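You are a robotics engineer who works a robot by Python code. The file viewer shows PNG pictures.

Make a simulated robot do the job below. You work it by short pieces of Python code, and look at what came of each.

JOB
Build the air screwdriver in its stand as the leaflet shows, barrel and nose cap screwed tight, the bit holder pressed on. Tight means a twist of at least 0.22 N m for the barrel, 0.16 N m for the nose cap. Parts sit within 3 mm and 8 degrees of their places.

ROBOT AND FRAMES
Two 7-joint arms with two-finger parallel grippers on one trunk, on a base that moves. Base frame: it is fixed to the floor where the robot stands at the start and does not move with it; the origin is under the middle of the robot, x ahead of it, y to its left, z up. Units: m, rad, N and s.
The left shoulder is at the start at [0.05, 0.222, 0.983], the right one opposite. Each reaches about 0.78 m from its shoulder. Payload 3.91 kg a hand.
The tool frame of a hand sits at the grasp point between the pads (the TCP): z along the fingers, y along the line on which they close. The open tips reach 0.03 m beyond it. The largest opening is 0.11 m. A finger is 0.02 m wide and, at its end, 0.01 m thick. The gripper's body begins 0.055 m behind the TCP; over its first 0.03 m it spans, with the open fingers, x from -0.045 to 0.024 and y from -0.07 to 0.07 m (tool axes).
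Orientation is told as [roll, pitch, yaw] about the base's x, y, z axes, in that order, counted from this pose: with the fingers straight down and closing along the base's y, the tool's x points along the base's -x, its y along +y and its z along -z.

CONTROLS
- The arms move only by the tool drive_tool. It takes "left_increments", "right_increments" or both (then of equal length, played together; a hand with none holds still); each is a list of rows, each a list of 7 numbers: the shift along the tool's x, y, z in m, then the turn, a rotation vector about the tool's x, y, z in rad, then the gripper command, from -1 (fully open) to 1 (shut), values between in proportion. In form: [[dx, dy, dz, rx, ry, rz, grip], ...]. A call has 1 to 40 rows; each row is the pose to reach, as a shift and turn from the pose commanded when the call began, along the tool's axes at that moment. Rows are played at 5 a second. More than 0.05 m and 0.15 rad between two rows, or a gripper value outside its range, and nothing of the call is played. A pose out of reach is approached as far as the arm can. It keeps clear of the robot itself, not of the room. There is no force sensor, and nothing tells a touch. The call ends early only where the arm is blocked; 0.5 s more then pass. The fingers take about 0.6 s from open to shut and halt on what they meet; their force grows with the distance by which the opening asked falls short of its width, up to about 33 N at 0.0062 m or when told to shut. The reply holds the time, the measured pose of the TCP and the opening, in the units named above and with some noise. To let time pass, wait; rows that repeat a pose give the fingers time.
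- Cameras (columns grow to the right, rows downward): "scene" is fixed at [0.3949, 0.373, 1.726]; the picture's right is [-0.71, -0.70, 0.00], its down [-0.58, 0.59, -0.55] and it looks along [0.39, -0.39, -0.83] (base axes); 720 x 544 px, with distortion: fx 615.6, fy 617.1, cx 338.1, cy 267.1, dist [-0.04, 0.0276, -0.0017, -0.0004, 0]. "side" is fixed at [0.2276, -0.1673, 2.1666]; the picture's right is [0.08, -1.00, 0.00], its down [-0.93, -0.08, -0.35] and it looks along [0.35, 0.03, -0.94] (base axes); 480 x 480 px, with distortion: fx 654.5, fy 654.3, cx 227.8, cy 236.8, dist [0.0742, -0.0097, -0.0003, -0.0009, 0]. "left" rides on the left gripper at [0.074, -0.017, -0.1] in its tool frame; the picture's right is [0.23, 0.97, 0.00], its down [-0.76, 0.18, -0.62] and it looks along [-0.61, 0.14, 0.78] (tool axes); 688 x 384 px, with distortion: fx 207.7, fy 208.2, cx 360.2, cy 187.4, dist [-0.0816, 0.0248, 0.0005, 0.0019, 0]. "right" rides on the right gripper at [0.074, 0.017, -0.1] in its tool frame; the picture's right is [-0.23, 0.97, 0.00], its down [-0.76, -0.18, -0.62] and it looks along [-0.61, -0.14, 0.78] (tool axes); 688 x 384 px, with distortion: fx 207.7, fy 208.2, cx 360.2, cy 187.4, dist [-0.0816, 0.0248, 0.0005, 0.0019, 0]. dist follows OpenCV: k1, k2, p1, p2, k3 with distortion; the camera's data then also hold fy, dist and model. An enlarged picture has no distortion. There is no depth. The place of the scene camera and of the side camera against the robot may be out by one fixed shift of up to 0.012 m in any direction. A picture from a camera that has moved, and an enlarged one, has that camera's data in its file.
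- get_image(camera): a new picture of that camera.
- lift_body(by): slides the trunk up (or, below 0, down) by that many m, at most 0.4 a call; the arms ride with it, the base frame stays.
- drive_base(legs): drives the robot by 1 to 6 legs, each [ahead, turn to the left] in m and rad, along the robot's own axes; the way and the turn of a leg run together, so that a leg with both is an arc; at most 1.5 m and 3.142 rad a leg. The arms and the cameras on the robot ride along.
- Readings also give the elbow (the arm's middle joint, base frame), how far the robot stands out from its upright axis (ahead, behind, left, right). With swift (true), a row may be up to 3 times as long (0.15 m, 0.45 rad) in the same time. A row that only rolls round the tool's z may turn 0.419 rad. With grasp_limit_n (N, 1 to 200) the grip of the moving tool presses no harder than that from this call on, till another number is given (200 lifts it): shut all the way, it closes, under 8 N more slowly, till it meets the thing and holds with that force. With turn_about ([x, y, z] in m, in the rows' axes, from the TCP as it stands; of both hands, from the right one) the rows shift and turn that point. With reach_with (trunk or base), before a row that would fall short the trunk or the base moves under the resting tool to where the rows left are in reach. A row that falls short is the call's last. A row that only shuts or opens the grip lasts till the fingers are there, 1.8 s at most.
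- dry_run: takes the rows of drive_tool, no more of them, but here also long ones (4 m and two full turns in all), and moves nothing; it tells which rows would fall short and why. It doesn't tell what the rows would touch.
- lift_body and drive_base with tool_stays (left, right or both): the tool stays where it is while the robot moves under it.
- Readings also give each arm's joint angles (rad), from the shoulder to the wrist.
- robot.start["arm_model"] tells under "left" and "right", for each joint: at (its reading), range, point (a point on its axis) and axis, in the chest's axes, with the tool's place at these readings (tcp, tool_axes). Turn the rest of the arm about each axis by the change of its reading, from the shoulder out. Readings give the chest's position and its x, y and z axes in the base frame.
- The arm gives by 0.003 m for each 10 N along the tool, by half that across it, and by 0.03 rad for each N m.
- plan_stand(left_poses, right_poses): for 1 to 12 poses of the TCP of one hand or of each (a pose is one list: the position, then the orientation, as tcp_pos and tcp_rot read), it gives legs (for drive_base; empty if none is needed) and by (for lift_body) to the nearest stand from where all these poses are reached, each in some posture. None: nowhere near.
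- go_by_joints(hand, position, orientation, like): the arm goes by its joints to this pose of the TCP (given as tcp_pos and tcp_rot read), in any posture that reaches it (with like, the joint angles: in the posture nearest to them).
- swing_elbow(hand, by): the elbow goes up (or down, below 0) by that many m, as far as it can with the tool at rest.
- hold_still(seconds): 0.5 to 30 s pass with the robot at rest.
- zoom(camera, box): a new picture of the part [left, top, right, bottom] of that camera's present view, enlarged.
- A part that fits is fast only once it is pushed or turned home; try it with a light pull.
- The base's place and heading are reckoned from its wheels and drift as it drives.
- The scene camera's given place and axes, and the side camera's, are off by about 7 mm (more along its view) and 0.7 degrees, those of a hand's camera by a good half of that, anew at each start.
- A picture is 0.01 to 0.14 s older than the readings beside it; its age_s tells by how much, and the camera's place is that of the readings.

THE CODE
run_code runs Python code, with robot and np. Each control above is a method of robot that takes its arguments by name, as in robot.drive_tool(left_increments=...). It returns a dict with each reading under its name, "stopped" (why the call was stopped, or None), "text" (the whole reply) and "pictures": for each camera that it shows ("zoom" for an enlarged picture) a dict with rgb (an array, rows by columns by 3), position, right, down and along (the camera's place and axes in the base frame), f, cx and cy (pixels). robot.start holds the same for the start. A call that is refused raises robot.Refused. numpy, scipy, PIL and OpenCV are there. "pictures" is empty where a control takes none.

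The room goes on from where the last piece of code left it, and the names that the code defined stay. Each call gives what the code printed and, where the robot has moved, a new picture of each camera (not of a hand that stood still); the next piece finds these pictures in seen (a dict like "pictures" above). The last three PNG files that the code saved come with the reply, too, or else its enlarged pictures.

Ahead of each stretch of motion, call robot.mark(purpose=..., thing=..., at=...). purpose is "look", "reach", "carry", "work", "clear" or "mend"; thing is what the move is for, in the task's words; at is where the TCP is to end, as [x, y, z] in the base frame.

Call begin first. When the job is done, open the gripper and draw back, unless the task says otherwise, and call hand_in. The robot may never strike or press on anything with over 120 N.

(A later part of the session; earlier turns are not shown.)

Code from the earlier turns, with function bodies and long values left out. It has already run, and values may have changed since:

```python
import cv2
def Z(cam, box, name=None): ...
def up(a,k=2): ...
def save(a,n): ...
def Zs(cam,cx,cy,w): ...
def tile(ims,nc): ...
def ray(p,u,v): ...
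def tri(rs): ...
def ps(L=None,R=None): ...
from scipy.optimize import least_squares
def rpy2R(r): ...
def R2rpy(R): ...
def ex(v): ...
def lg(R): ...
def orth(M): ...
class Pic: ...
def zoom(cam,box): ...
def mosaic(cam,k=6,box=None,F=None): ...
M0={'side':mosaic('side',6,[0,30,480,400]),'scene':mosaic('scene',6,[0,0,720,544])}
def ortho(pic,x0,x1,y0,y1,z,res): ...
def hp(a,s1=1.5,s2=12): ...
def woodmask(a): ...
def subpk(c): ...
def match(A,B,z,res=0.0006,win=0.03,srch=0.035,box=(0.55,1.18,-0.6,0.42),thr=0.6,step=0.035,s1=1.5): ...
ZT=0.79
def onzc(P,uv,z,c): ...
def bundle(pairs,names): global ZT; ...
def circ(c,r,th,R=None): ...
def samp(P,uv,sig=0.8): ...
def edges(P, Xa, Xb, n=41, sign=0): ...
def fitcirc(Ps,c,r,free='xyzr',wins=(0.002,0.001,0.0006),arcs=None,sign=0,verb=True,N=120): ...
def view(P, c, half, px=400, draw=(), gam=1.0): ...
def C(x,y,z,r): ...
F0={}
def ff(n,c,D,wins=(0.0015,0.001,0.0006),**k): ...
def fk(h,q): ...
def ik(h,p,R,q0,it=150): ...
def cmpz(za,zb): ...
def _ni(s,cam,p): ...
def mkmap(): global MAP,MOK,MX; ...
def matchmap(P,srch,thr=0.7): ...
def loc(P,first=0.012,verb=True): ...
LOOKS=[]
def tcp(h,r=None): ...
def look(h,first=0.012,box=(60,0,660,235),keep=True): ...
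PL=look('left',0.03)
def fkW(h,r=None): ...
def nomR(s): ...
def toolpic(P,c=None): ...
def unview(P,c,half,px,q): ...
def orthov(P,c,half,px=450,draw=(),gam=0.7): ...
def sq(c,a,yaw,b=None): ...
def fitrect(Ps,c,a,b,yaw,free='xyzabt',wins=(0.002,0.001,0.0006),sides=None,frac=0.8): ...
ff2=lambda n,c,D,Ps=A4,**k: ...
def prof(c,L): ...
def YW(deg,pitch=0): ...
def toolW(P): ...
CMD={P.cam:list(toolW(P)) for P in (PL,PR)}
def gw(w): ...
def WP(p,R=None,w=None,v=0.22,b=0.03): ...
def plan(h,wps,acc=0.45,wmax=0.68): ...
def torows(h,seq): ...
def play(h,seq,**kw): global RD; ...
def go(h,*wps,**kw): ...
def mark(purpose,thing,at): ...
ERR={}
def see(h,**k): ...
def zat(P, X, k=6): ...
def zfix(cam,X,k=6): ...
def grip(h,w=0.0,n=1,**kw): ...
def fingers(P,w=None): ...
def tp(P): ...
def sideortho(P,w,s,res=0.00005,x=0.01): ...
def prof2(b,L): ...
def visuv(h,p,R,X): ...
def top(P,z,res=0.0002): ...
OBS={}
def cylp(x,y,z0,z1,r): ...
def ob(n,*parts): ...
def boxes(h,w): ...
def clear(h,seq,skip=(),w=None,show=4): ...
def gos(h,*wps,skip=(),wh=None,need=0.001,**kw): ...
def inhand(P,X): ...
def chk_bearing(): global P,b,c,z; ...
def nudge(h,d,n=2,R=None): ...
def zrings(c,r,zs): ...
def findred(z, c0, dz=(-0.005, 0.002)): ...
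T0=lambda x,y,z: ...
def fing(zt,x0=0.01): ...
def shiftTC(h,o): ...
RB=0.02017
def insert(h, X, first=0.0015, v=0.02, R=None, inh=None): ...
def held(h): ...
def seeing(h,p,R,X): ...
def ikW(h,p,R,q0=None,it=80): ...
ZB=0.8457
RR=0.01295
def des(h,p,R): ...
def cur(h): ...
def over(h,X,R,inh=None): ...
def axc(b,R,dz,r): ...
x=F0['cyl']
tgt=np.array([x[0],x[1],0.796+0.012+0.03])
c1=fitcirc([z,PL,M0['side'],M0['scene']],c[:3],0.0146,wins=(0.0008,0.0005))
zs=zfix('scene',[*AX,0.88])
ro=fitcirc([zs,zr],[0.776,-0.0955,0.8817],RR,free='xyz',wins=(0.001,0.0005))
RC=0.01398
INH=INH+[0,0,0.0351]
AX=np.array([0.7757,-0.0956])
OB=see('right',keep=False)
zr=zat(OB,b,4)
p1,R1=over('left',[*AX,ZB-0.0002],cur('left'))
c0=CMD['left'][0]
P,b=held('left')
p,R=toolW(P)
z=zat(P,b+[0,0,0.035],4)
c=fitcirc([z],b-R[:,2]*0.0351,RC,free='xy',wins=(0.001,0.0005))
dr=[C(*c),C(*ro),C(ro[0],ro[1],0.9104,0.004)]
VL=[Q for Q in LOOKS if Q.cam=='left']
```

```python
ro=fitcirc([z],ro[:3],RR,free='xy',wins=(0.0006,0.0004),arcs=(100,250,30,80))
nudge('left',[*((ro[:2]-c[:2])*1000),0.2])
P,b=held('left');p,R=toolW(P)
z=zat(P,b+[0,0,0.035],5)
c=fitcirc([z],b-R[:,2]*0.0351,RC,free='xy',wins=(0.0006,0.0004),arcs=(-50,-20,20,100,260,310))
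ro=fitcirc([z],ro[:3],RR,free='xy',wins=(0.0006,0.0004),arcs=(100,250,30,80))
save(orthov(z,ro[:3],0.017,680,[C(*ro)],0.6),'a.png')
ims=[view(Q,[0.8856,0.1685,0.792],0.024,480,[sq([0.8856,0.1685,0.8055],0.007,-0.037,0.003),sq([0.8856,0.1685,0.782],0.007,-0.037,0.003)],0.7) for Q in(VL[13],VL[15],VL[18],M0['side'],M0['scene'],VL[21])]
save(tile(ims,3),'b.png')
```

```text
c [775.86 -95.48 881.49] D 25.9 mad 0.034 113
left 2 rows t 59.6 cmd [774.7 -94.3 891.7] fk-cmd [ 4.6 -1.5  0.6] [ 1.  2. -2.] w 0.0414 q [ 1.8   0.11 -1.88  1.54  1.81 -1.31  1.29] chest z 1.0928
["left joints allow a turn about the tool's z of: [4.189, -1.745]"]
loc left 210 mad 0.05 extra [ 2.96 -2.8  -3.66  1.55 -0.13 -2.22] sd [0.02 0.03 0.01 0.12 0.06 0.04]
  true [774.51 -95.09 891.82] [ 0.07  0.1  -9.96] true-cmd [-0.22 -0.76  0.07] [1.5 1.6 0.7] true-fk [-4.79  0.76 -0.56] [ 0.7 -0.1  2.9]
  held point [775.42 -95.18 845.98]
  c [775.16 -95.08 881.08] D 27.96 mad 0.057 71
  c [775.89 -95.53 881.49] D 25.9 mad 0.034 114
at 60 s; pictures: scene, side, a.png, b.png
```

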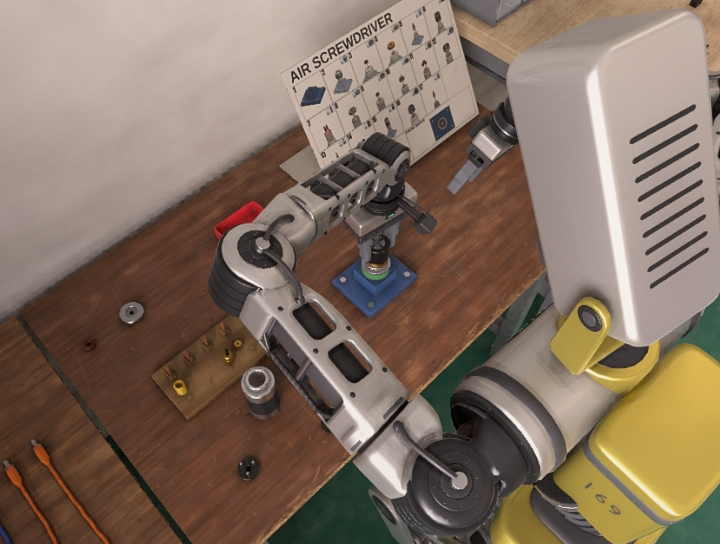

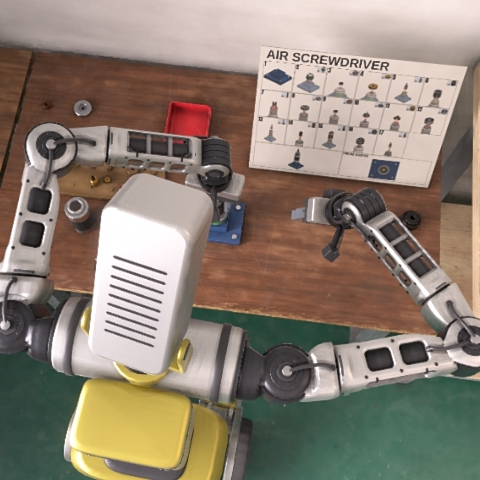

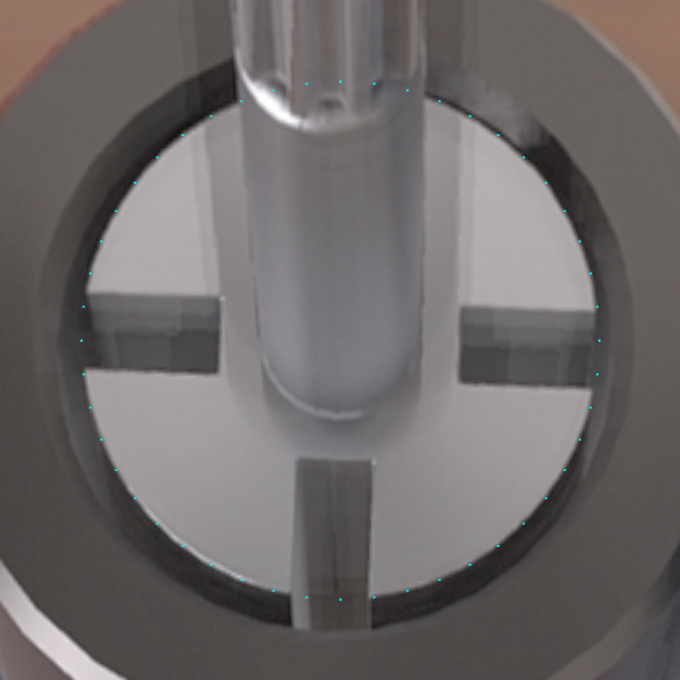

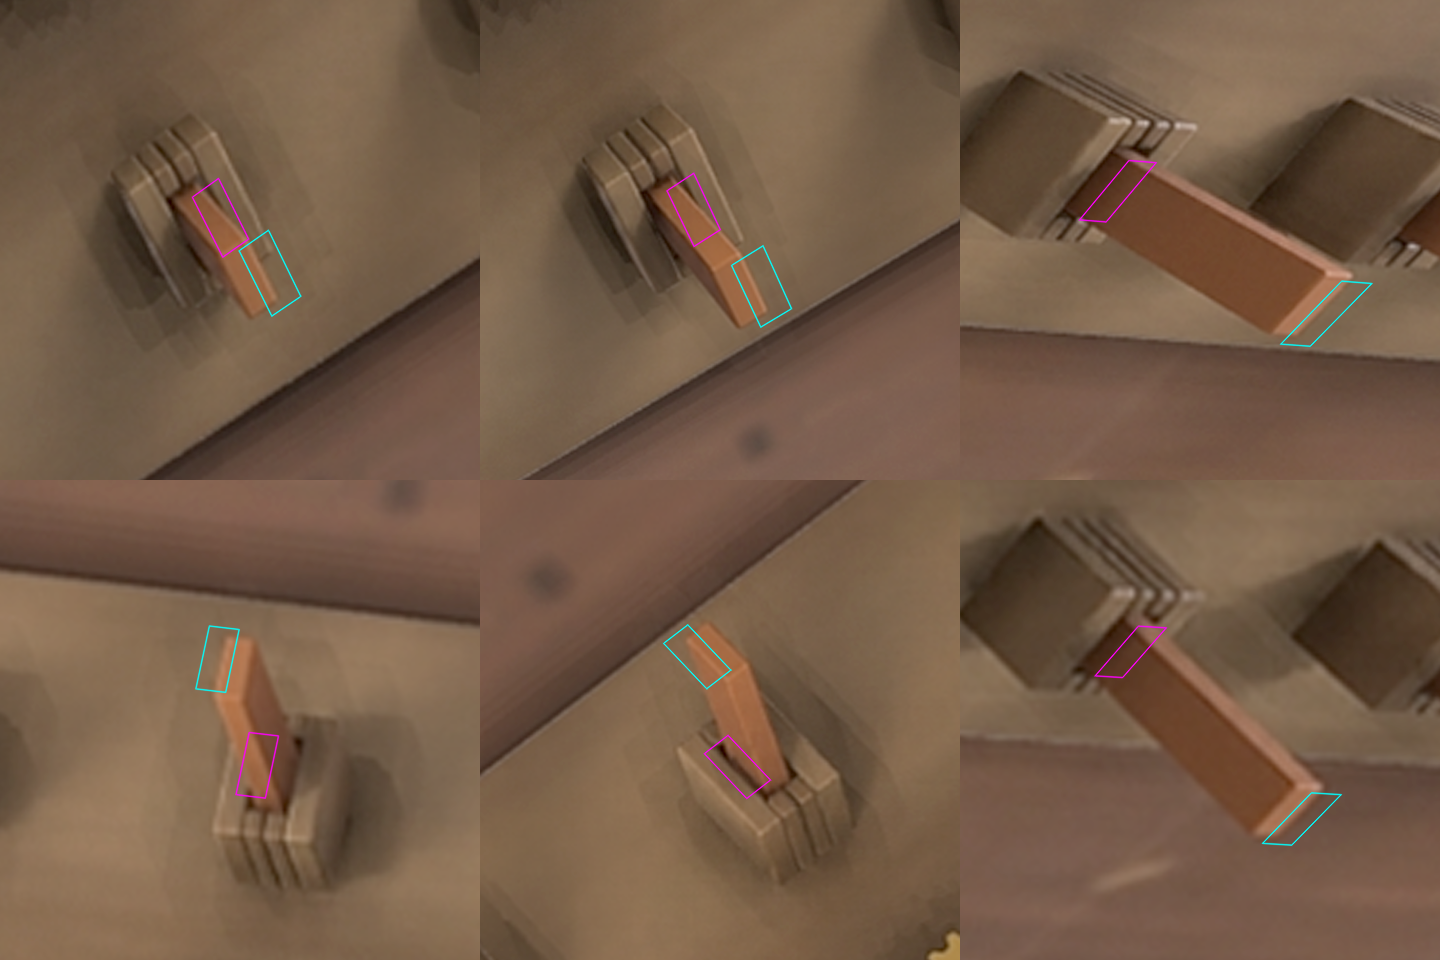

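```python
def boxedges(P,c,R,dim,zr=(0,1),top=True,bottom=False,n=14):
    # silhouette edges of a box; c is the centre of its top face, R[:,2] points up; zr: part of its length (from the top) that shows
    a,b,L=dim;pc=(P.pose()[0]-c)@R;out=[]
    vis={('x',s):s*pc[0]>a/2 for s in(-1,1)};vis.update({('y',s):s*pc[1]>b/2 for s in(-1,1)});vt=pc[2]>0;vb=pc[2]<-L
    t=np.linspace(0.15,0.85,n)[:,None]
    for sx in(-1,1):
        for sy in(-1,1):
            if vis['x',sx]!=vis['y',sy]: out.append((np.array([sx*.5,sy*.5,-zr[0]]),np.array([sx*.5,sy*.5,-zr[1]]),3))
    for on,zz,vv in((top,0,vt),(bottom,-1,vb)):
        if not on: continue
        for s in(-1,1):
            if vis['x',s]!=vv: out.append((np.array([s*.5,-.3,zz]),np.array([s*.5,.3,zz]),0.5))
            if vis['y',s]!=vv: out.append((np.array([-.4,s*.5,zz]),np.array([.4,s*.5,zz]),1))
    return out
def vR(x): return ex([x[3],x[4],0])@ex([0,0,x[5]])
def vpts(x,U): return x[:3]+(np.asarray(U)*x[6:9])@vR(x).T
def vdraw(x): return [vpts(x,[[.5,.5,0],[-.5,.5,0],[-.5,-.5,0],[.5,-.5,0],[.5,.5,0]]),vpts(x,[[.5,.5,-1],[-.5,.5,-1],[-.5,-.5,-1],[.5,-.5,-1],[.5,.5,-1]])]
def orange(P):
    if not hasattr(P,'_o'):
        f=cv2.GaussianBlur(P.rgb.astype(np.float32),(0,0),0.9)+4;P._o=np.dstack([np.log(f[...,0]/f[...,2])*6,np.log(f[...,0]/f[...,1])*12,np.sqrt(f.mean(-1))*0.7])
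    return P._o
def fitvane(Ps,x,free=(0,1,2,3,4,5),wins=(0.0012,0.0007,0.0004),prior=None,**kw):
    x=np.array(x,float);x0=x.copy();free=list(free)
    sg=np.array([.003,.003,.003,.05,.05,.05,.001,.001,.003]) if prior is None else np.array(prior)
    for w in wins:
        E=[]
        for P in Ps:
            k=dict(kw);k.update(getattr(P,'vk',{}))
            uc=P.proj(vpts(x,[0,0,-.5]));mm=np.linalg.norm(P.proj(x[:3]+P.pose()[1][:,0]*0.001)-P.proj(x[:3]))
            for A,B,wt in boxedges(P,x[:3],vR(x),x[6:9],**k):
                n=max(3,int(8*wt));U=A+(B-A)*np.linspace(0,1,n)[:,None];u=P.proj(vpts(x,U));d=u[-1]-u[0];d/=np.linalg.norm(d);nn=np.array([-d[1],d[0]])
                if (u.mean(0)-uc)@nn<0: nn=-nn
                s=np.linspace(-1,1,31)*max(w*1000*mm,2);uv=(u[:,None]+s[None,:,None]*nn).astype(np.float32)
                v=cv2.remap(orange(P),uv[...,0],uv[...,1],cv2.INTER_CUBIC);g=np.linalg.norm(v[:,2:]-v[:,:-2],axis=-1)
                j=g.argmax(1);ok=(j>0)&(j<28);j=j.clip(1,27);i=np.arange(n);a,b,c=g[i,j-1],g[i,j],g[i,j+1]
                off=s[j+1]+0.5*(a-c)/np.minimum(a-2*b+c,-1e-9)*(s[1]-s[0]);E.append((P,U[ok],(u+off[:,None]*nn)[ok],nn,mm))
        def res(v):
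            y=x.copy();y[free]=v
            return np.concatenate([((P.proj(vpts(y,U))-u)@nn)/mm for P,U,u,nn,mm in E]+[((y-x0)/sg)[free]*0.1])
        o=least_squares(res,x[free],loss='cauchy',f_scale=w*1000/5,x_scale=0.001);x[free]=o.x
    print('  top',(x[:3]*1000).round(2),'lean,yaw',np.degrees(x[3:6]).round(2),'dim',(x[6:]*1000).round(2),'bottom',(vpts(x,[0,0,-1])*1000).round(2),'mad',np.median(abs(o.fun)).round(3),len(o.fun))
    return x
VV=[VL[13],VL[15],VL[18],VL[21],M0['side'],M0['scene'],VL[17]]
VN={}
x=np.array([0.8853,0.1666,0.8045,0,0,-0.037,0.0065,0.0028,0.0345])
VN[3]=fitvane(VV,x,free=range(8),zr=(0.06,0.55))
for i in(2,1,0):
    x=VN[3].copy();x[:3]+=ex([0,0,-0.0375])@[0,0.038*(3-i),0]
    VN[i]=fitvane(VV,x,free=range(8),zr=(0.06,0.55))
save(tile([view(Q,VN[i][:3]-[0,0,0.012],0.022,360,vdraw(VN[i]),0.7) for i in(3,0) for Q in(VL[13],VL[18],M0['side'],M0['scene'])],4),'a.png')
```

```text
top [885.2  166.5  805.83] lean,yaw [ 0.69 -0.25 -1.48] dim [ 5.77  2.74 34.5 ] bottom [885.35 166.91 771.33] mad 0.109 337
  top [886.71 204.74 805.3 ] lean,yaw [ 0.09 -0.09 -7.98] dim [ 6.08  2.65 34.5 ] bottom [886.76 204.79 770.8 ] mad 0.11 328
  top [888.44 242.17 805.78] lean,yaw [-0.64  0.59  4.86] dim [ 4.96  2.96 34.5 ] bottom [888.08 241.79 771.29] mad 0.099 313
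  top [889.61 280.05 805.74] lean,yaw [-0.11  0.33  3.21] dim [ 5.28  2.97 34.5 ] bottom [889.42 279.98 771.24] mad 0.121 184
at 60 s; pictures: a.png
```

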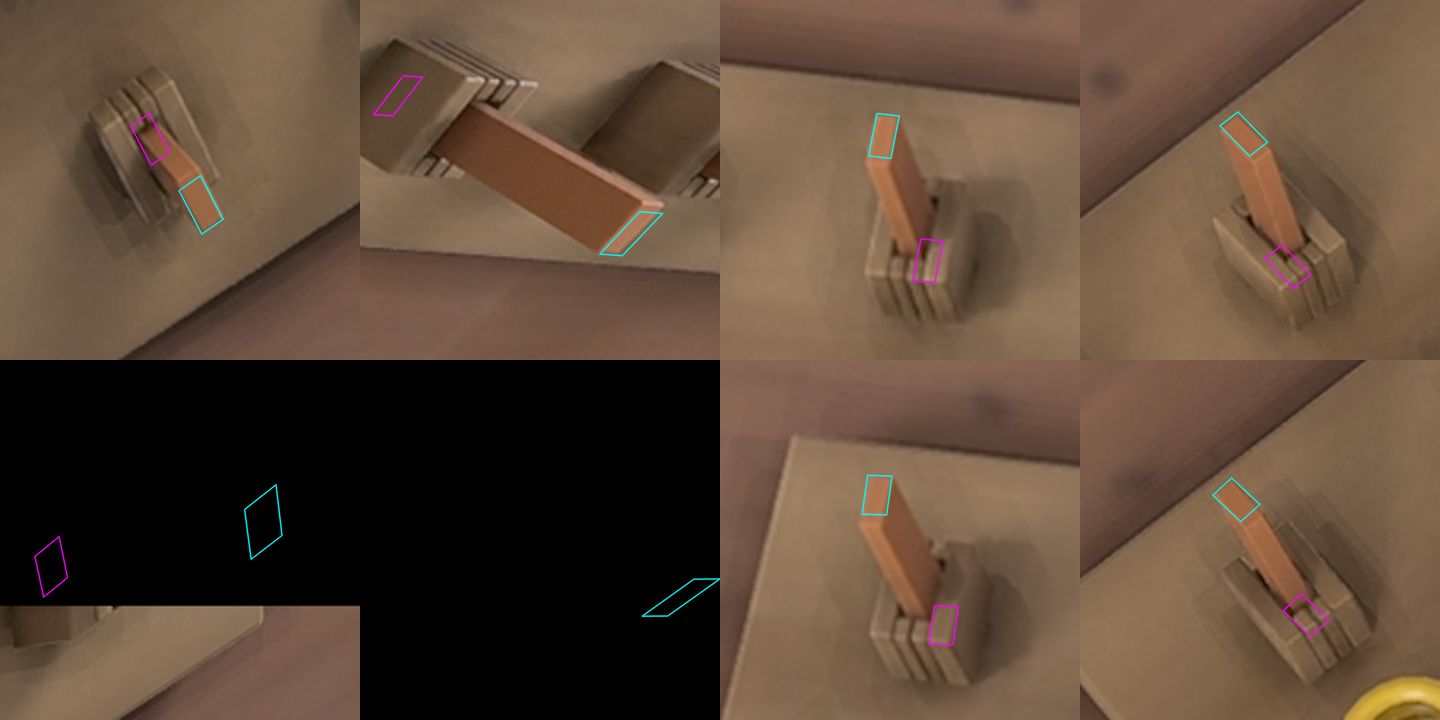

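```python
VD=[0.0062,0.0029,0.0355]
for i,(x,y) in {3:(885.25,166.65),2:(886.7,204.5),1:(888.2,242.2),0:(889.6,280.05)}.items():
    VN[i]=np.array([x/1000,y/1000,0.8056,0,0,np.radians(-2.15),*VD]);ob('v%d'%i,(x,y,770,806,3.3))
ob('stack',(775.7,-95.5,760,802,38),(775.7,-95.5,802,826,25),(775.5,-95.3,826,881.8,21),(775.9,-95.5,881,910.5,4.1))
EB=np.array([0.0003,-0.0004,-0.0005]);ES=np.array([-0.0003,-0.0013,-0.0003])
def tovane(i,off,rise):
    R=YW(-2.15);tgt=VN[i][:3]+[0,0,-0.009+0.03]-R[:,0]*off-EB;c0=CMD['left'][0]
    mark('reach','vane',tgt)
    gos('left',WP([c0[0],c0[1],rise],v=0.2,b=max(0.004,rise-0.947)),WP([tgt[0],tgt[1],0.905],R,0.015,b=0.05),WP(tgt+[0,0,0.018],v=0.2,b=0),WP(tgt,v=0.08),skip=['v%d'%i],need=0.0008)
    P=see('left');z=zat(P,VN[i][:3]-[0,0,0.008],6)
    return P,z
mark('clear','motor cylinder',[*AX,0.96])
grip('left',0.054)
P,z=tovane(3,0.0062,0.965)
x=fitvane([z],VN[3],free=(0,1),zr=(0.06,0.55));inhand(P,x[:3])
save(view(z,x[:3]-[0,0,0.008],0.018,550,vdraw(x)+fingers(P),0.7),'a.png')
```

```text
left 1 rows t 60.2 cmd [774.7 -94.3 891.7] fk-cmd [ 4.6 -1.5  0.7] [ 1.  2. -4.] w 0.0545 q [ 1.8   0.11 -1.88  1.54  1.81 -1.31  1.29] chest z 1.0928
["left joints allow a turn about the tool's z of: [4.189, -1.745]"]
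  clearance [('stack', 5.2, 'tip', 0), ('vh3', 13.6, 'tip', 12), ('v2', 16.6, 'tip', 11), ('vh2', 19.4, 'tip', 12)]
left 13 rows t 63.9 cmd [891.1 166.8 827.1] fk-cmd [ 4.8 -0.5 -2. ] [ 3.  2. -6.] w 0.0153 q [ 1.68  0.7  -2.01  1.45  1.71 -1.23  0.77] chest z 1.0923
["left joints allow a turn about the tool's z of: [3.665, -2.269]"]
loc left 82 mad 0.061 extra [ 3.6  -2.02 -5.64 -1.9   0.33 -1.86] sd [0.07 0.07 0.04 0.28 0.22 0.09]
  true [891.29 165.51 827.44] [ 0.07 -0.12 -2.26] true-cmd [ 0.14 -1.31  0.34] [ 1.2 -2.2 -1.9] true-fk [-4.63 -0.85  2.32] [-1.9 -3.8  4.4]
  top [885.01 166.52 805.6 ] lean,yaw [ 0.    0.   -2.15] dim [ 6.2  2.9 35.5] bottom [885.01 166.52 770.1 ] mad 0.058 61
  in hand [ 6.36  0.73 21.83]
at 64 s; pictures: scene, left, side, a.png
```

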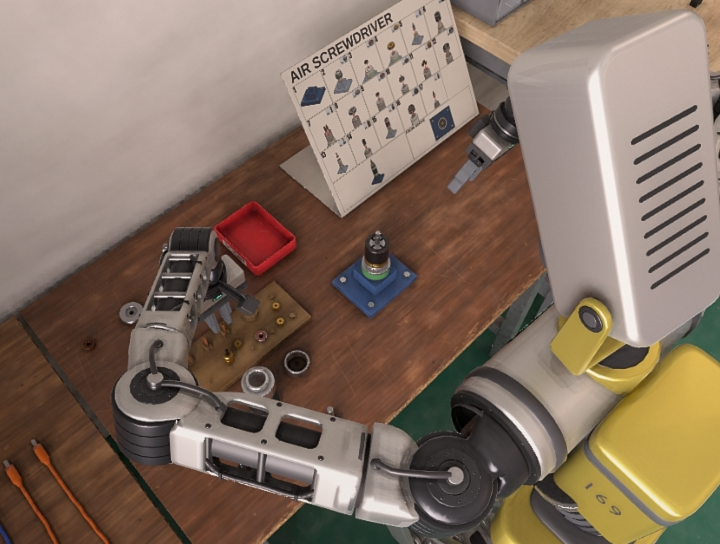

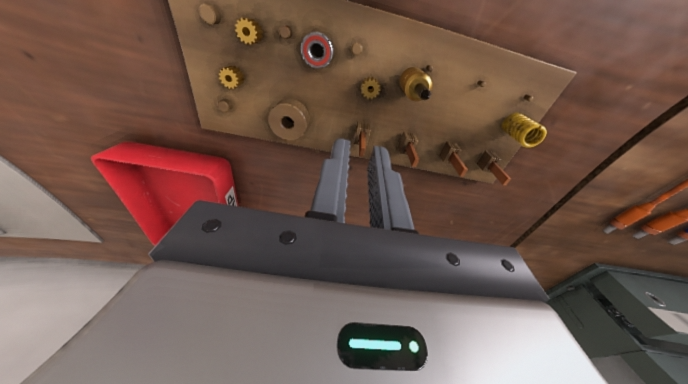

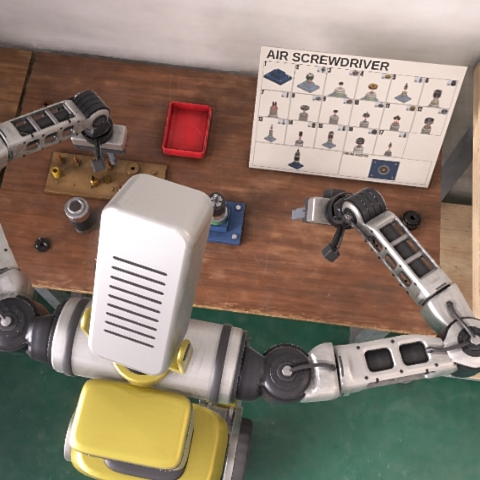

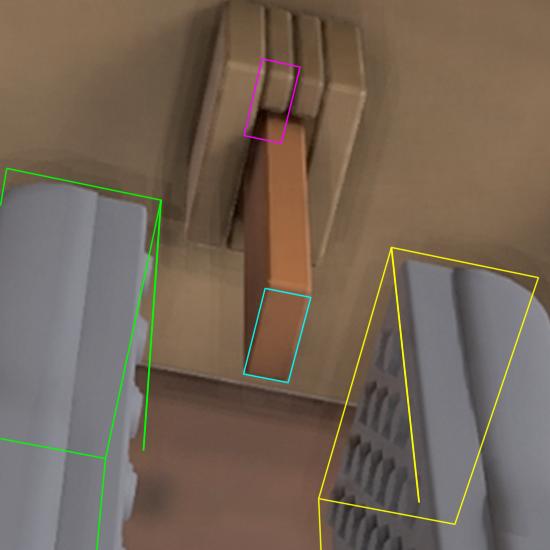

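```python
def closeon(h,v,lim,wmid):
    # v: the thing in the hand's frame; centre on it while the fingers close
    c=CMD[h][0]+CMD[h][1][:,1]*v[1]
    return play(h,[(c,CMD[h][1],gw(wmid)),(c,CMD[h][1],1.0)],grasp_limit_n=lim)
closeon('left',inhand(P,x[:3]),12,0.008)
P=see('left');z=zat(P,VN[3][:3]-[0,0,0.008],6)
ZR=0.8815
def slotlines(s,k):
    Rz=ex([0,0,s[2]+k*np.pi/2]);o=np.array([s[0],s[1],ZR])
    return o+np.array([[.0128,.00195,0],[.006,.00195,0],[.006,-.00195,0],[.0128,-.00195,0]])@Rz.T
def fitslots(Ps,s,ks=None,wins=(0.0008,0.0005),free=(0,1,2)):
    s=np.array(s,float);free=list(free)
    for w in wins:
        E=[]
        for ip,Q in enumerate(Ps):
            for k in (range(4) if ks is None else ks[ip]):
                L=slotlines(s,k)
                for j in range(3):
                    X=L[j]+(L[j+1]-L[j])*np.linspace(0.15,0.85,12 if j!=1 else 6)[:,None];n=np.cross([0,0,1],L[j+1]-L[j]);n/=np.linalg.norm(n)
                    uv,g=edges(Q,X-n*w,X+n*w);E.append((Q,k,j,uv[g>0.04]))
        def res(v):
            y=s.copy();y[free]=v;r=[]
            for Q,k,j,uv in E:
                L=slotlines(y,k);n=np.cross([0,0,1],L[j+1]-L[j]);n/=np.linalg.norm(n);r.append((Q.onz(uv,ZR)-L[j])@n*1000)
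            return np.concatenate(r)
        o=least_squares(res,s[free],loss='cauchy',f_scale=w*1000/5,x_scale=0.001);s[free]=o.x
    print('  slots',(s[:2]*1000).round(2),np.degrees(s[2]).round(2),'mad',np.median(abs(o.fun)).round(3),len(o.fun));return s
zs=zfix('scene',[*AX,0.885]);OB=see('right',keep=False);zr=zat(OB,[*AX,0.885],6)
SL=fitslots([zs],[0.7759,-0.0955,np.radians(-2)])
cy=fitcirc([zs],[0.7753,-0.09515,0.8818],0.0202,free='xyr',wins=(0.0008,0.0005))
dr=[slotlines(SL,k) for k in range(4)]+[C(*cy)]
save(tile([view(z,x[:3]-[0,0,0.008],0.018,500,vdraw(x)+fingers(P),0.7)]+[view(Q,[*AX,ZR],0.023,500,dr,0.7) for Q in(zs,zr)],3),'a.png')
```

```text
in hand [ 6.36  0.73 21.83]
left 2 rows t 64.7 cmd [891.2 167.6 827.1] fk-cmd [ 8.2 -2.5 -0.1] [ 3.  0. -5.] w 0.002 q [ 1.69  0.7  -2.    1.45  1.71 -1.23  0.77] chest z 1.0925
["left joints allow a turn about the tool's z of: [3.665, -2.269]"]
loc left 90 mad 0.077 extra [ 4.72 -3.69 -3.11  1.79  0.61 -0.88] sd [0.07 0.09 0.04 0.36 0.22 0.12]
  true [891.12 166.06 825.65] [ 0.19  0.12 -2.18] true-cmd [-0.05 -1.49 -1.45] [ 3.3  1.9 -0.6] true-fk [-8.2   1.04 -1.39] [0.4 1.6 4.2]
loc right 205 mad 0.039 extra [ 2.1  -4.07 -5.27  2.56  1.51 -0.61] sd [0.03 0.04 0.01 0.12 0.08 0.05]
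  true [ 749.49 -303.26  909.73] [ 21.05 -15.95   0.19] true-cmd [-0.42  0.37 -0.27] [-2.5  1.6  2.7] true-fk [-4.89  1.98 -0.59] [1.3 0.6 3.4]
  slots [775.64 -95.63] -2.07 mad 0.064 117
  c [775.19 -95.38 881.8 ] D 39.7 mad 0.087 113
at 65 s; pictures: scene, left, side, a.png
```

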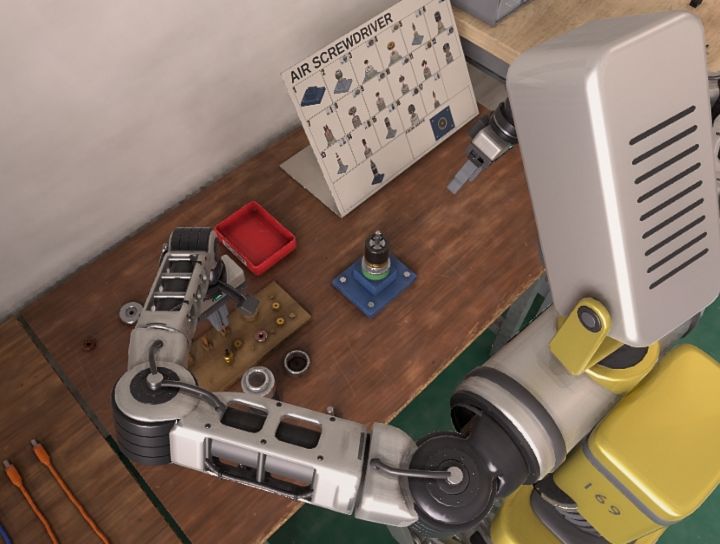

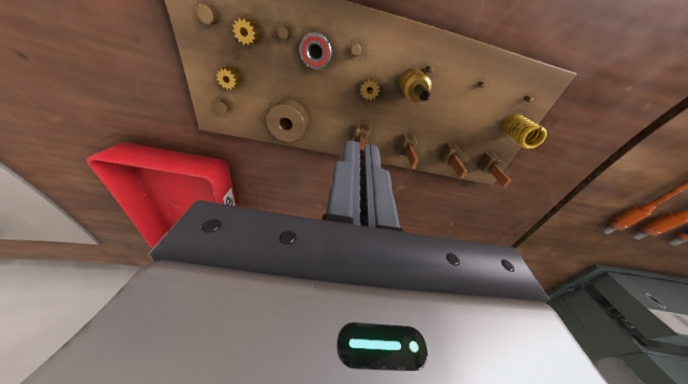

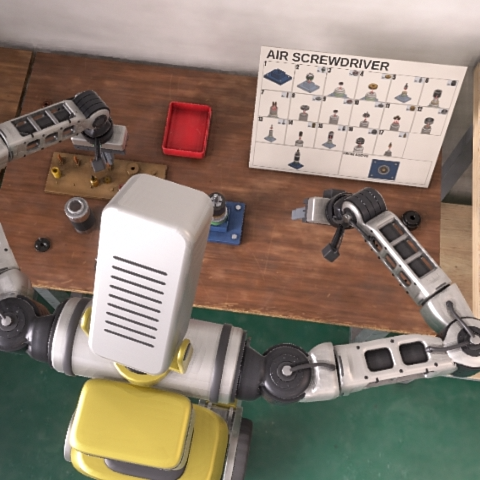

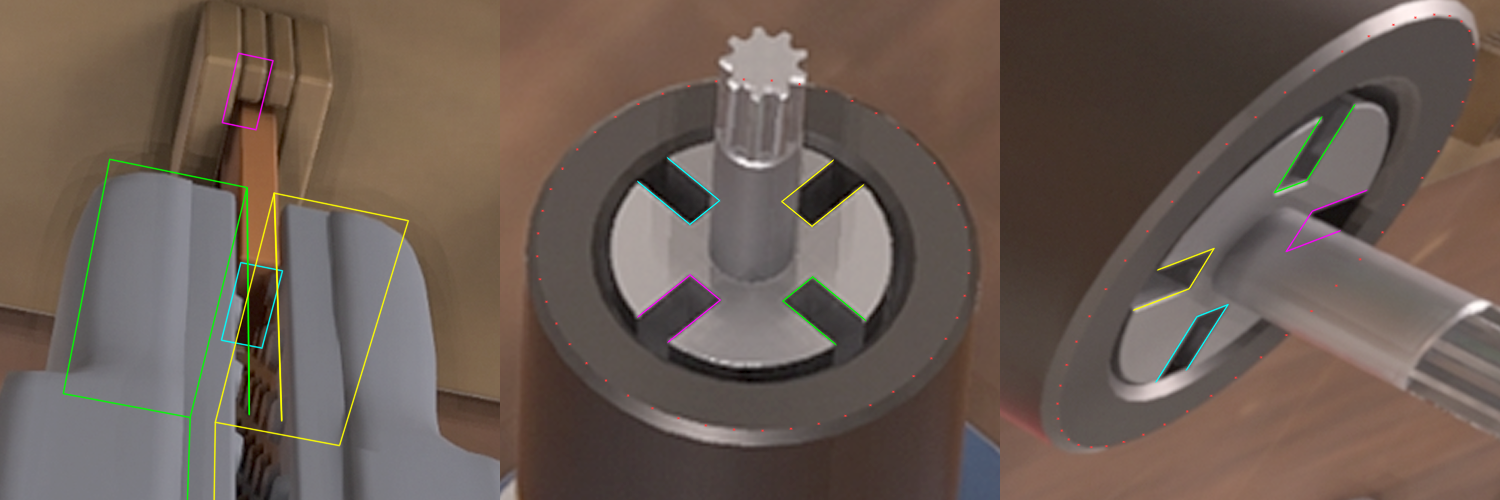

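```python
def slotc(k,cyc=None):
    u=ex([0,0,SL[2]+k*np.pi/2])[:2,0];wall=0.014+((cy if cyc is None else cyc)[:2]-SL[:2])@u
    return SL[:2]+u*(0.006+wall)/2
def vane_in_hand(P,i,x):
    v=inhand(P,[x[0],x[1],0.8056]);return np.array([v[0],0,v[2]+0.0355])
def carryvane(i,k,yaw,top=0.962,es=None):
    ERR['left']=(ES if es is None else es,np.zeros(3));R=YW(yaw)
    p1,R1=over('left',[*slotc(k),ZR+0.003],R);c0=CMD['left'][0]
    mark('carry','vane',p1-[0,0,0.027]);del OBS['v%d'%i]
    gos('left',WP(c0+[0,0,0.016],v=0.06,b=0),WP([c0[0],c0[1],top-0.005],v=0.22,b=0.085),WP([p1[0],p1[1],top],R1,b=top-p1[2]-0.006),WP(p1,v=0.08),wh=0.003,need=0.0005)
def seevane(k,ks=None,zr_=(0.35,0.97)):
    global P,OB,z,zr,b,vx
    P,b=held('left');p,R=toolW(P);OB=see('right',keep=False)
    z=zat(P,b+[0,0,0.006],6);zr=zat(OB,b+[0,0,0.008],6)
    yaw=R2rpy(R)[2];vx=np.array([*(b-R[:,2]*0.0355),*lg(R@YW(np.degrees(yaw)).T)[:2],yaw,*VD])
def showvane(k,extra=()):
    dr=vdraw(vx)+[slotlines(SL,j) for j in range(4)]
    save(tile([view(Q,b+[0,0,0.008],0.022,600,dr,0.7) for Q in(z,zr)+tuple(extra)],2+len(extra)),'a.png')
INH=vane_in_hand(P,3,x)
carryvane(3,0,np.degrees(SL[2]))
seevane(0);print('want',slotc(0)*1000);showvane(0)
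```

```text
in hand [ 6.09  0.16 20.07]
  clearance [('stack', 1.6, 'tip', 12), ('vh3', 16.2, 'tip', 0), ('v2', 21.9, 'tip', 0), ('vh2', 25.0, 'tip', 0)]
left 13 rows t 67.7 cmd [791.8 -94.9 940.4] fk-cmd [ 6.2 -0.6  0.6] [ 4.  1. -8.] w 0.0023 q [ 1.87  0.11 -1.83  1.46  1.9  -1.39  1.34] chest z 1.0948
["left joints allow a turn about the tool's z of: [4.363, -1.745]"]
loc left 157 mad 0.034 extra [ 4.55 -3.83 -3.94  0.09  1.8  -2.91] sd [0.03 0.03 0.01 0.1  0.06 0.03]
  true [792.23 -95.61 940.48] [ 0.21  0.07 -2.22] true-cmd [ 0.45 -0.71  0.11] [ 3.7  1.1 -2.5] true-fk [-5.77 -0.08 -0.47] [-0.4  0.2  5.6]
  held point [786.09 -95.17 884.92]
loc right 205 mad 0.045 extra [ 2.15 -4.14 -5.26  2.58  1.59 -0.64] sd [0.03 0.04 0.02 0.14 0.1  0.05]
  true [ 749.56 -303.18  909.68] [ 21.04 -15.95   0.2 ] true-cmd [-0.35  0.45 -0.32] [-2.6  1.7  2.8] true-fk [-4.07  0.61 -0.29] [0.6 2.4 4.5]
want [785.404 -95.982]
at 68 s; pictures: scene, left, side, a.png
```

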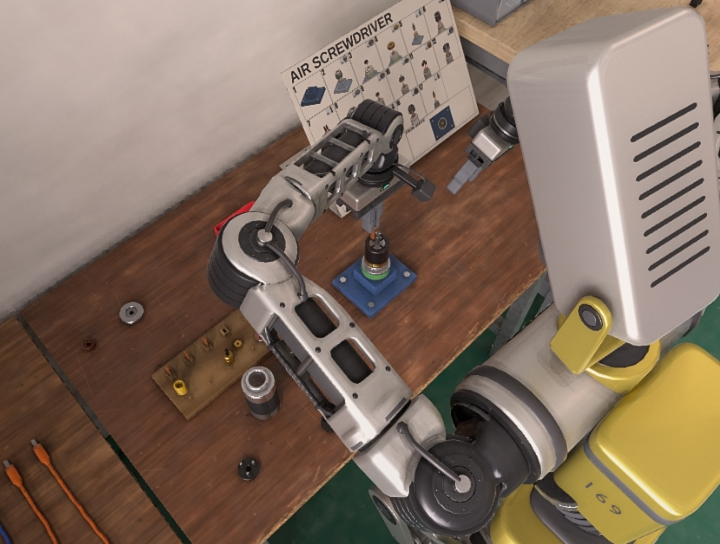

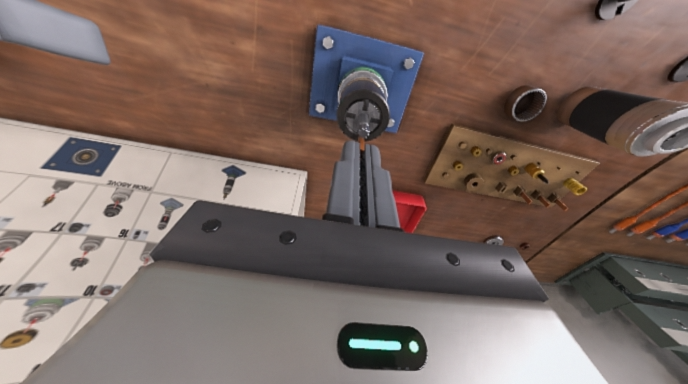

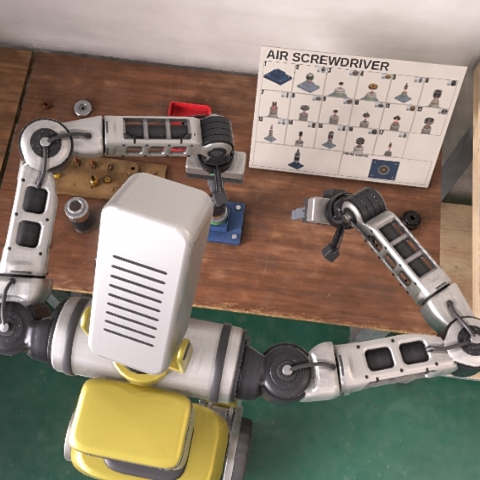

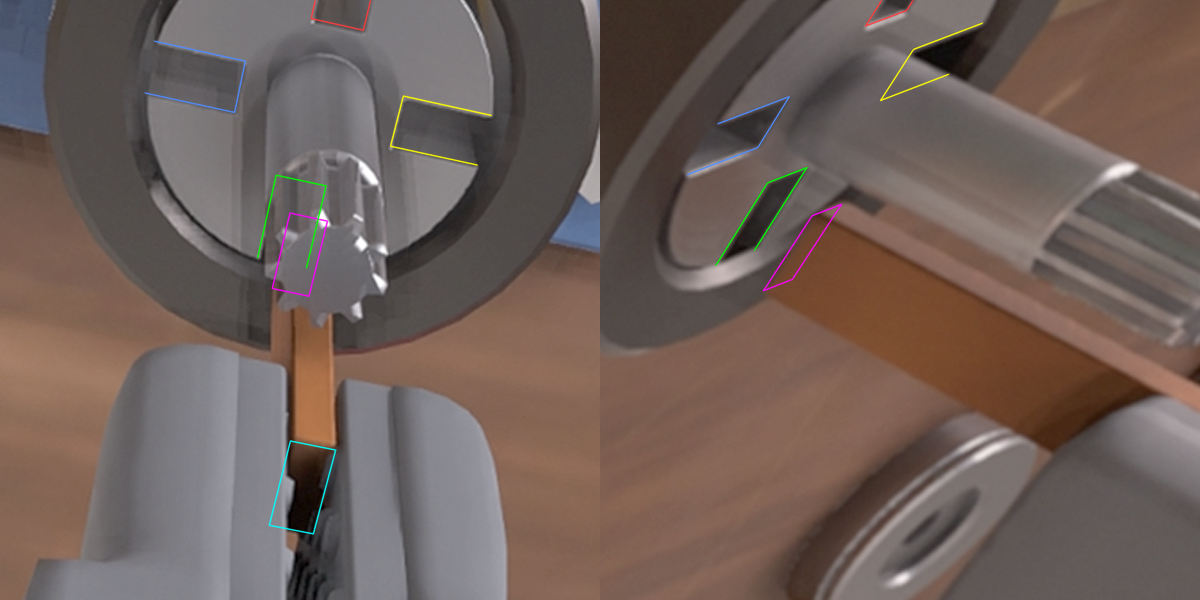

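```python
z.vk=dict(zr=(0.31,0.45),top=False);zr.vk=dict(zr=(0.45,0.97),top=False,bottom=True)
v2=fitvane([z,zr],vx,free=(0,1,2,3,4),wins=(0.0007,0.0004),prior=[.0005,.0003,.0005,.005,.02,1,1,1,1])
S2=fitslots([z,zr],SL,ks=[(1,3),(0,2,3)])
want=(slotc(0)+S2[:2]-SL[:2]*1+slotc(0))/2;print(want)
p,R=toolW(P);INH=(0.5*(vpts(v2,[0,0,-1])+b)-p)@R;print(INH)
insert('left',[*want,ZR-0.0025],first=0.0012,v=0.011)
seevane(0);showvane(0)
```

```text
top [786.05 -95.47 920.57] lean,yaw [ 0.1   0.08 -2.22] dim [ 6.2  2.9 35.5] bottom [786.   -95.41 885.07] mad 0.064 96
  slots [775.84 -95.45] -2.17 mad 0.077 148
[ 0.7855 -0.0959]
[ 0.0061 -0.0001  0.0555]
left 4 rows t 68.7 cmd [791.2 -95.5 934.4] fk-cmd [ 6.2 -1.1  0.9] [ 3.  1. -6.] w 0.0023 q [ 1.86  0.1  -1.84  1.46  1.89 -1.38  1.35] chest z 1.0948
["left joints allow a turn about the tool's z of: [4.363, -1.745]"]
loc left 160 mad 0.034 extra [ 3.41 -4.52 -2.42  1.58  1.11  0.41] sd [0.02 0.03 0.01 0.1  0.05 0.03]
  true [791.47 -96.46 934.47] [ 0.21  0.05 -2.2 ] true-cmd [ 0.23 -0.95  0.1 ] [ 3.6  0.8 -2.2] true-fk [-5.96  0.19 -0.84] [0.5 0.2 3.9]
  held point [785.3  -96.15 878.99]
loc right 205 mad 0.046 extra [ 2.06 -4.11 -5.24  2.71  1.77 -0.54] sd [0.03 0.04 0.02 0.14 0.1  0.05]
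  true [ 749.48 -303.36  909.65] [ 21.06 -15.94   0.19] true-cmd [-0.43  0.28 -0.35] [-2.3  1.8  2.7] true-fk [-4.17  0.54 -0.36] [0.9 2.6 4.3]
at 69 s; pictures: scene, left, side, a.png
```

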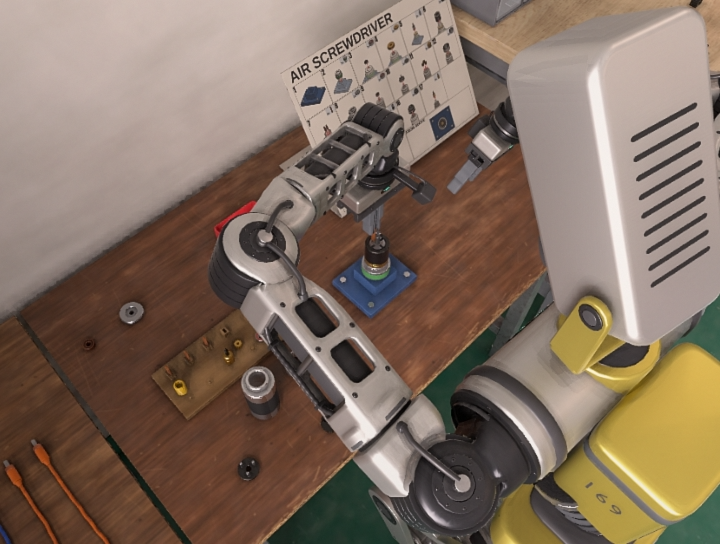

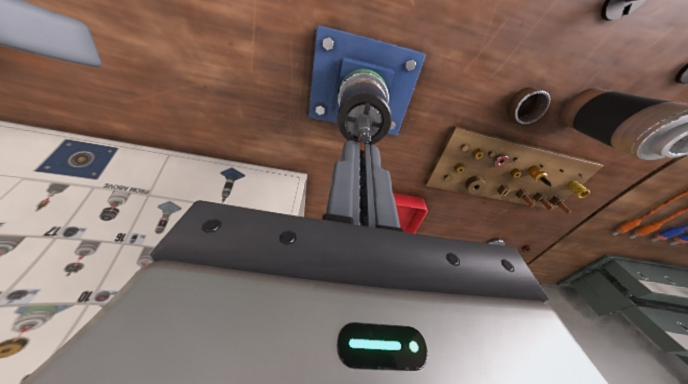

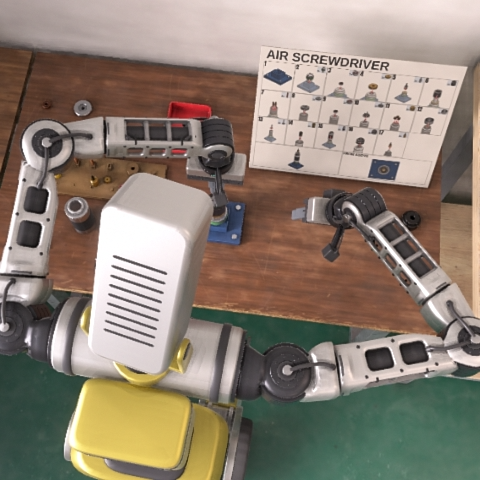

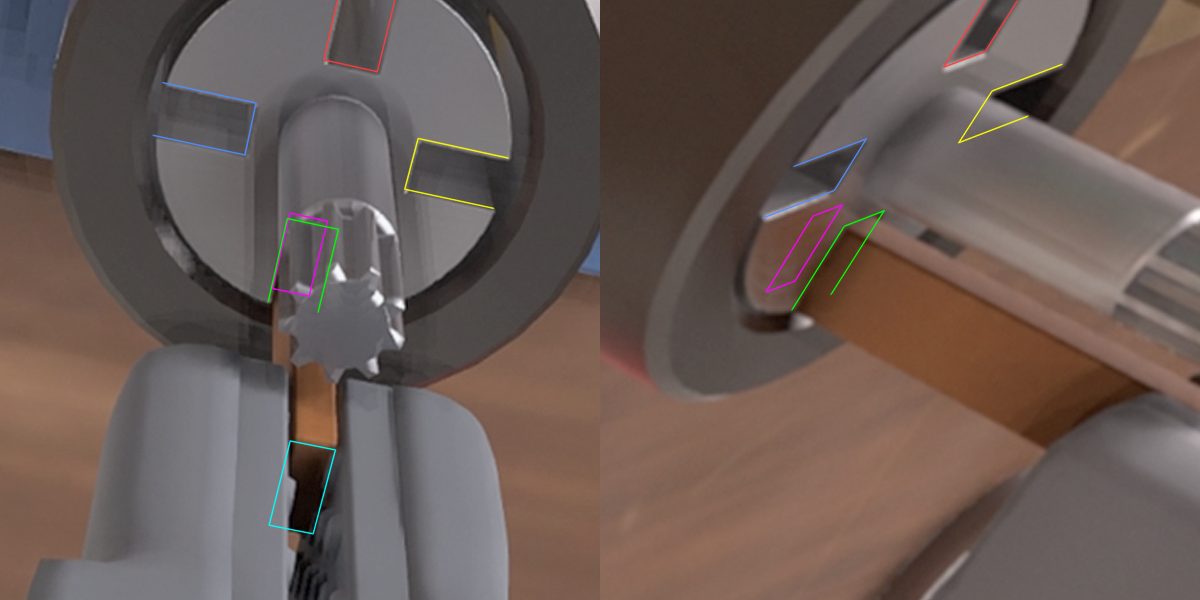

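```python
def vanehome():
    c0=CMD['left'][0];zt=0.8818+0.0018+0.03-ERR['left'][0][2]
    go('left',WP([c0[0],c0[1],zt],v=0.04))
    mark('clear','vane',[c0[0],c0[1],0.95])
    grip('left',0.010)
    zr=zat(OB,[*AX,0.885],6);zs=zfix('scene',[*AX,0.885])
    save(tile([view(Q,[*AX,ZR+0.004],0.023,450,[slotlines(SL,j) for j in range(4)],0.7) for Q in(zr,zs)],2),'a.png')
vanehome()
```

```text
left 4 rows t 69.8 cmd [791.2 -95.5 913.5] fk-cmd [ 5.7 -1.5 -0.3] [ 2.  3. -7.] w 0.0023 q [ 1.82  0.1  -1.86  1.46  1.85 -1.35  1.36] chest z 1.0948
["left joints allow a turn about the tool's z of: [4.363, -2.094]"]
left 1 rows t 70.4 cmd [791.2 -95.5 913.5] fk-cmd [ 5.7 -1.5 -0.3] [ 2.  3. -7.] w 0.0103 q [ 1.82  0.1  -1.86  1.46  1.85 -1.35  1.36] chest z 1.0948
["left joints allow a turn about the tool's z of: [4.363, -2.094]"]
at 70 s; pictures: scene, left, side, a.png
```

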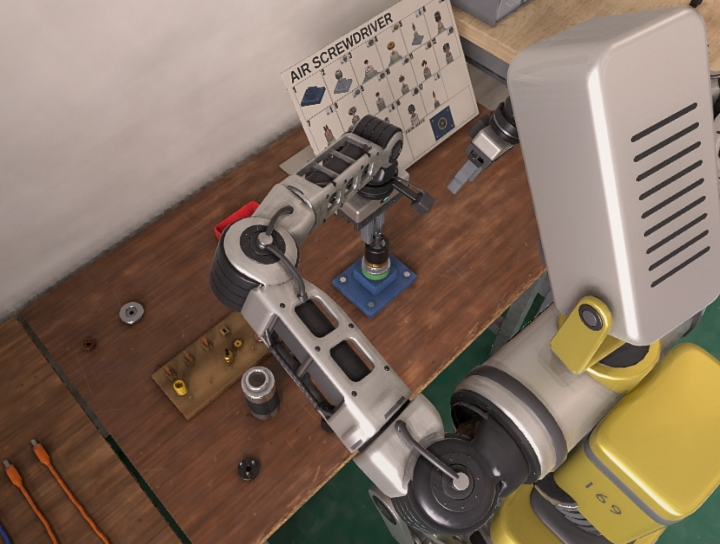

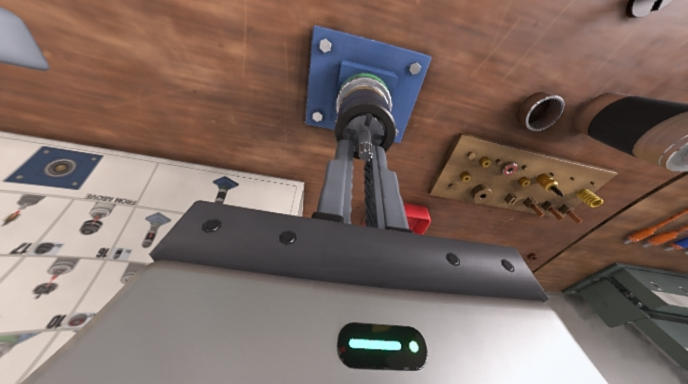

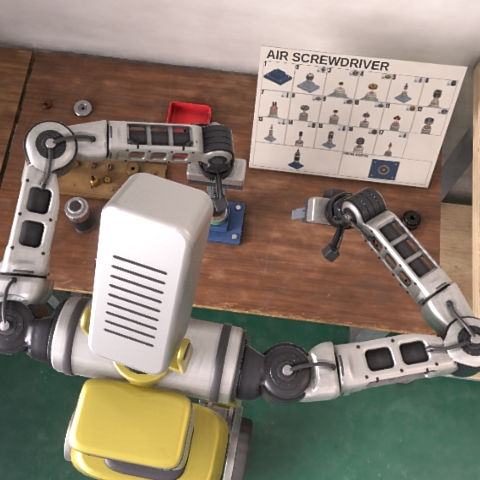

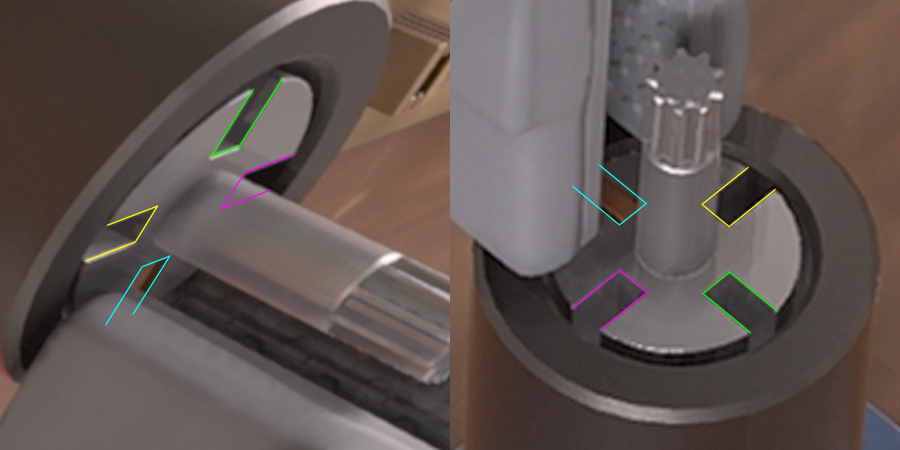

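```python
EB=np.array([0.0002,-0.0011,-0.0005]);ES=np.array([0.0002,-0.0009,0.0])
def getvane(i,off):
    global P,z,x,INH,SL,cy
    P,z=tovane(i,off,0.962)
    z.vk=dict(zr=(0.06,0.55)) if off>0 else dict(zr=(0.03,0.25))
    x=fitvane([z],VN[i],free=(0,1));v=inhand(P,x[:3]);z0=z
    assert abs(v[1])<0.002 and abs(v[0]-off)<0.0015 and np.linalg.norm(x[:2]-VN[i][:2])<0.001
    im0=view(z,x[:3]-[0,0,0.008],0.018,400,vdraw(x),0.7)
    closeon('left',v,12,0.008)
    P=see('left');INH=vane_in_hand(P,i,x)
    zs=zfix('scene',[*AX,0.885]);zr=zat(OB,[*AX,0.885],6)
    SL=fitslots([zs],SL)
    cy=fitcirc([zs],cy[:3],cy[3],free='xy',wins=(0.0008,0.0005))
    save(tile([im0,view(zs,[*AX,ZR],0.023,400,[slotlines(SL,k) for k in range(4)]+[C(*cy)],0.7)],2),'b.png')
getvane(2,-0.0062)
carryvane(2,2,np.degrees(SL[2]),top=0.985)
seevane(2);print('want',slotc(2)*1000);showvane(2)
```

```text
clearance [('stack', 2.9, 'tip', 1), ('vh2', 13.6, 'tip', 12), ('v1', 15.8, 'tip', 12), ('vh3', 17.8, 'tip', 12)]
left 13 rows t 73.5 cmd [880.3 205.8 827.1] fk-cmd [ 6.  -1.4  0.3] [-2.  2. -2.] w 0.014 q [ 1.69  0.82 -2.01  1.51  1.68 -1.22  0.72] chest z 1.097
["left joints allow a turn about the tool's z of: [3.665, -2.269]"]
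loc left 81 mad 0.088 extra [ 4.58 -5.17 -3.78 -0.86 -0.79 -1.56] sd [0.2  0.12 0.08 0.48 0.76 0.18]
  true [879.51 205.99 826.38] [-0.24  0.08 -2.1 ] true-cmd [-0.79  0.15 -0.72] [-4.1  1.6  0.8] true-fk [-6.82  1.51 -1.06] [-2.4 -0.8  3.1]
  top [886.12 204.63 805.6 ] lean,yaw [ 0.    0.   -2.15] dim [ 6.2  2.9 35.5] bottom [886.12 204.63 770.1 ] mad 0.033 62
  in hand [-6.68 -1.03 20.78]
left 2 rows t 74.5 cmd [880.3 204.8 827.1] fk-cmd [ 6.4 -1.5  0.4] [-2.  2. -1.] w 0.0018 q [ 1.69  0.82 -2.01  1.51  1.68 -1.22  0.72] chest z 1.097
["left joints allow a turn about the tool's z of: [3.665, -2.269]"]
loc left 86 mad 0.081 extra [ 5.88 -4.24 -3.63  0.38  0.5  -4.1 ] sd [0.16 0.1  0.07 0.43 0.62 0.15]
  true [879.68 204.43 826.35] [-0.2   0.09 -2.07] true-cmd [-0.59 -0.38 -0.75] [-3.5  1.7  1.4] true-fk [-6.97  1.1  -1.19] [-1.3  0.1  2.1]
  in hand [-6.46  0.5  20.73]
  slots [775.65 -95.59] -2.01 mad 0.063 117
  c [775.15 -95.36 881.8 ] D 39.7 mad 0.078 109
  clearance [('stack', 2.9, 'tip', 15), ('vh2', 16.1, 'tip', 0), ('bit', 19.4, 'tip', 0), ('v1', 22.8, 'tip', 0)]
left 16 rows t 78.1 cmd [758.7 -94.1 940.7] fk-cmd [ 4.  -1.2 -0.1] [-2.  2. -5.] w 0.0018 q [ 1.91  0.12 -1.84  1.6   1.91 -1.34  1.45] chest z 1.094
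["left joints allow a turn about the tool's z of: [4.363, -2.094]"]
loc left 159 mad 0.039 extra [ 4.24 -3.11 -3.63  0.98  1.72 -0.33] sd [0.03 0.04 0.01 0.12 0.06 0.04]
  true [758.34 -95.1  939.81] [-0.11  0.14 -2.  ] true-cmd [-0.41 -0.99 -0.92] [-1.9  2.5  0.1] true-fk [-4.38  0.22 -0.8 ] [0.5 0.4 5.3]
  held point [764.66 -95.43 883.56]
loc right 205 mad 0.044 extra [ 2.18 -4.09 -5.25  2.56  1.46 -0.58] sd [0.03 0.04 0.01 0.13 0.09 0.05]
  true [ 749.5  -303.29  909.73] [ 21.05 -15.95   0.19] true-cmd [-0.4   0.35 -0.27] [-2.5  1.6  2.6] true-fk [-2.45  0.74  0.63] [ 0.3 -0.3  4.1]
want [765.4026 -95.2341]
at 78 s; pictures: scene, left, side, b.png, a.png
```

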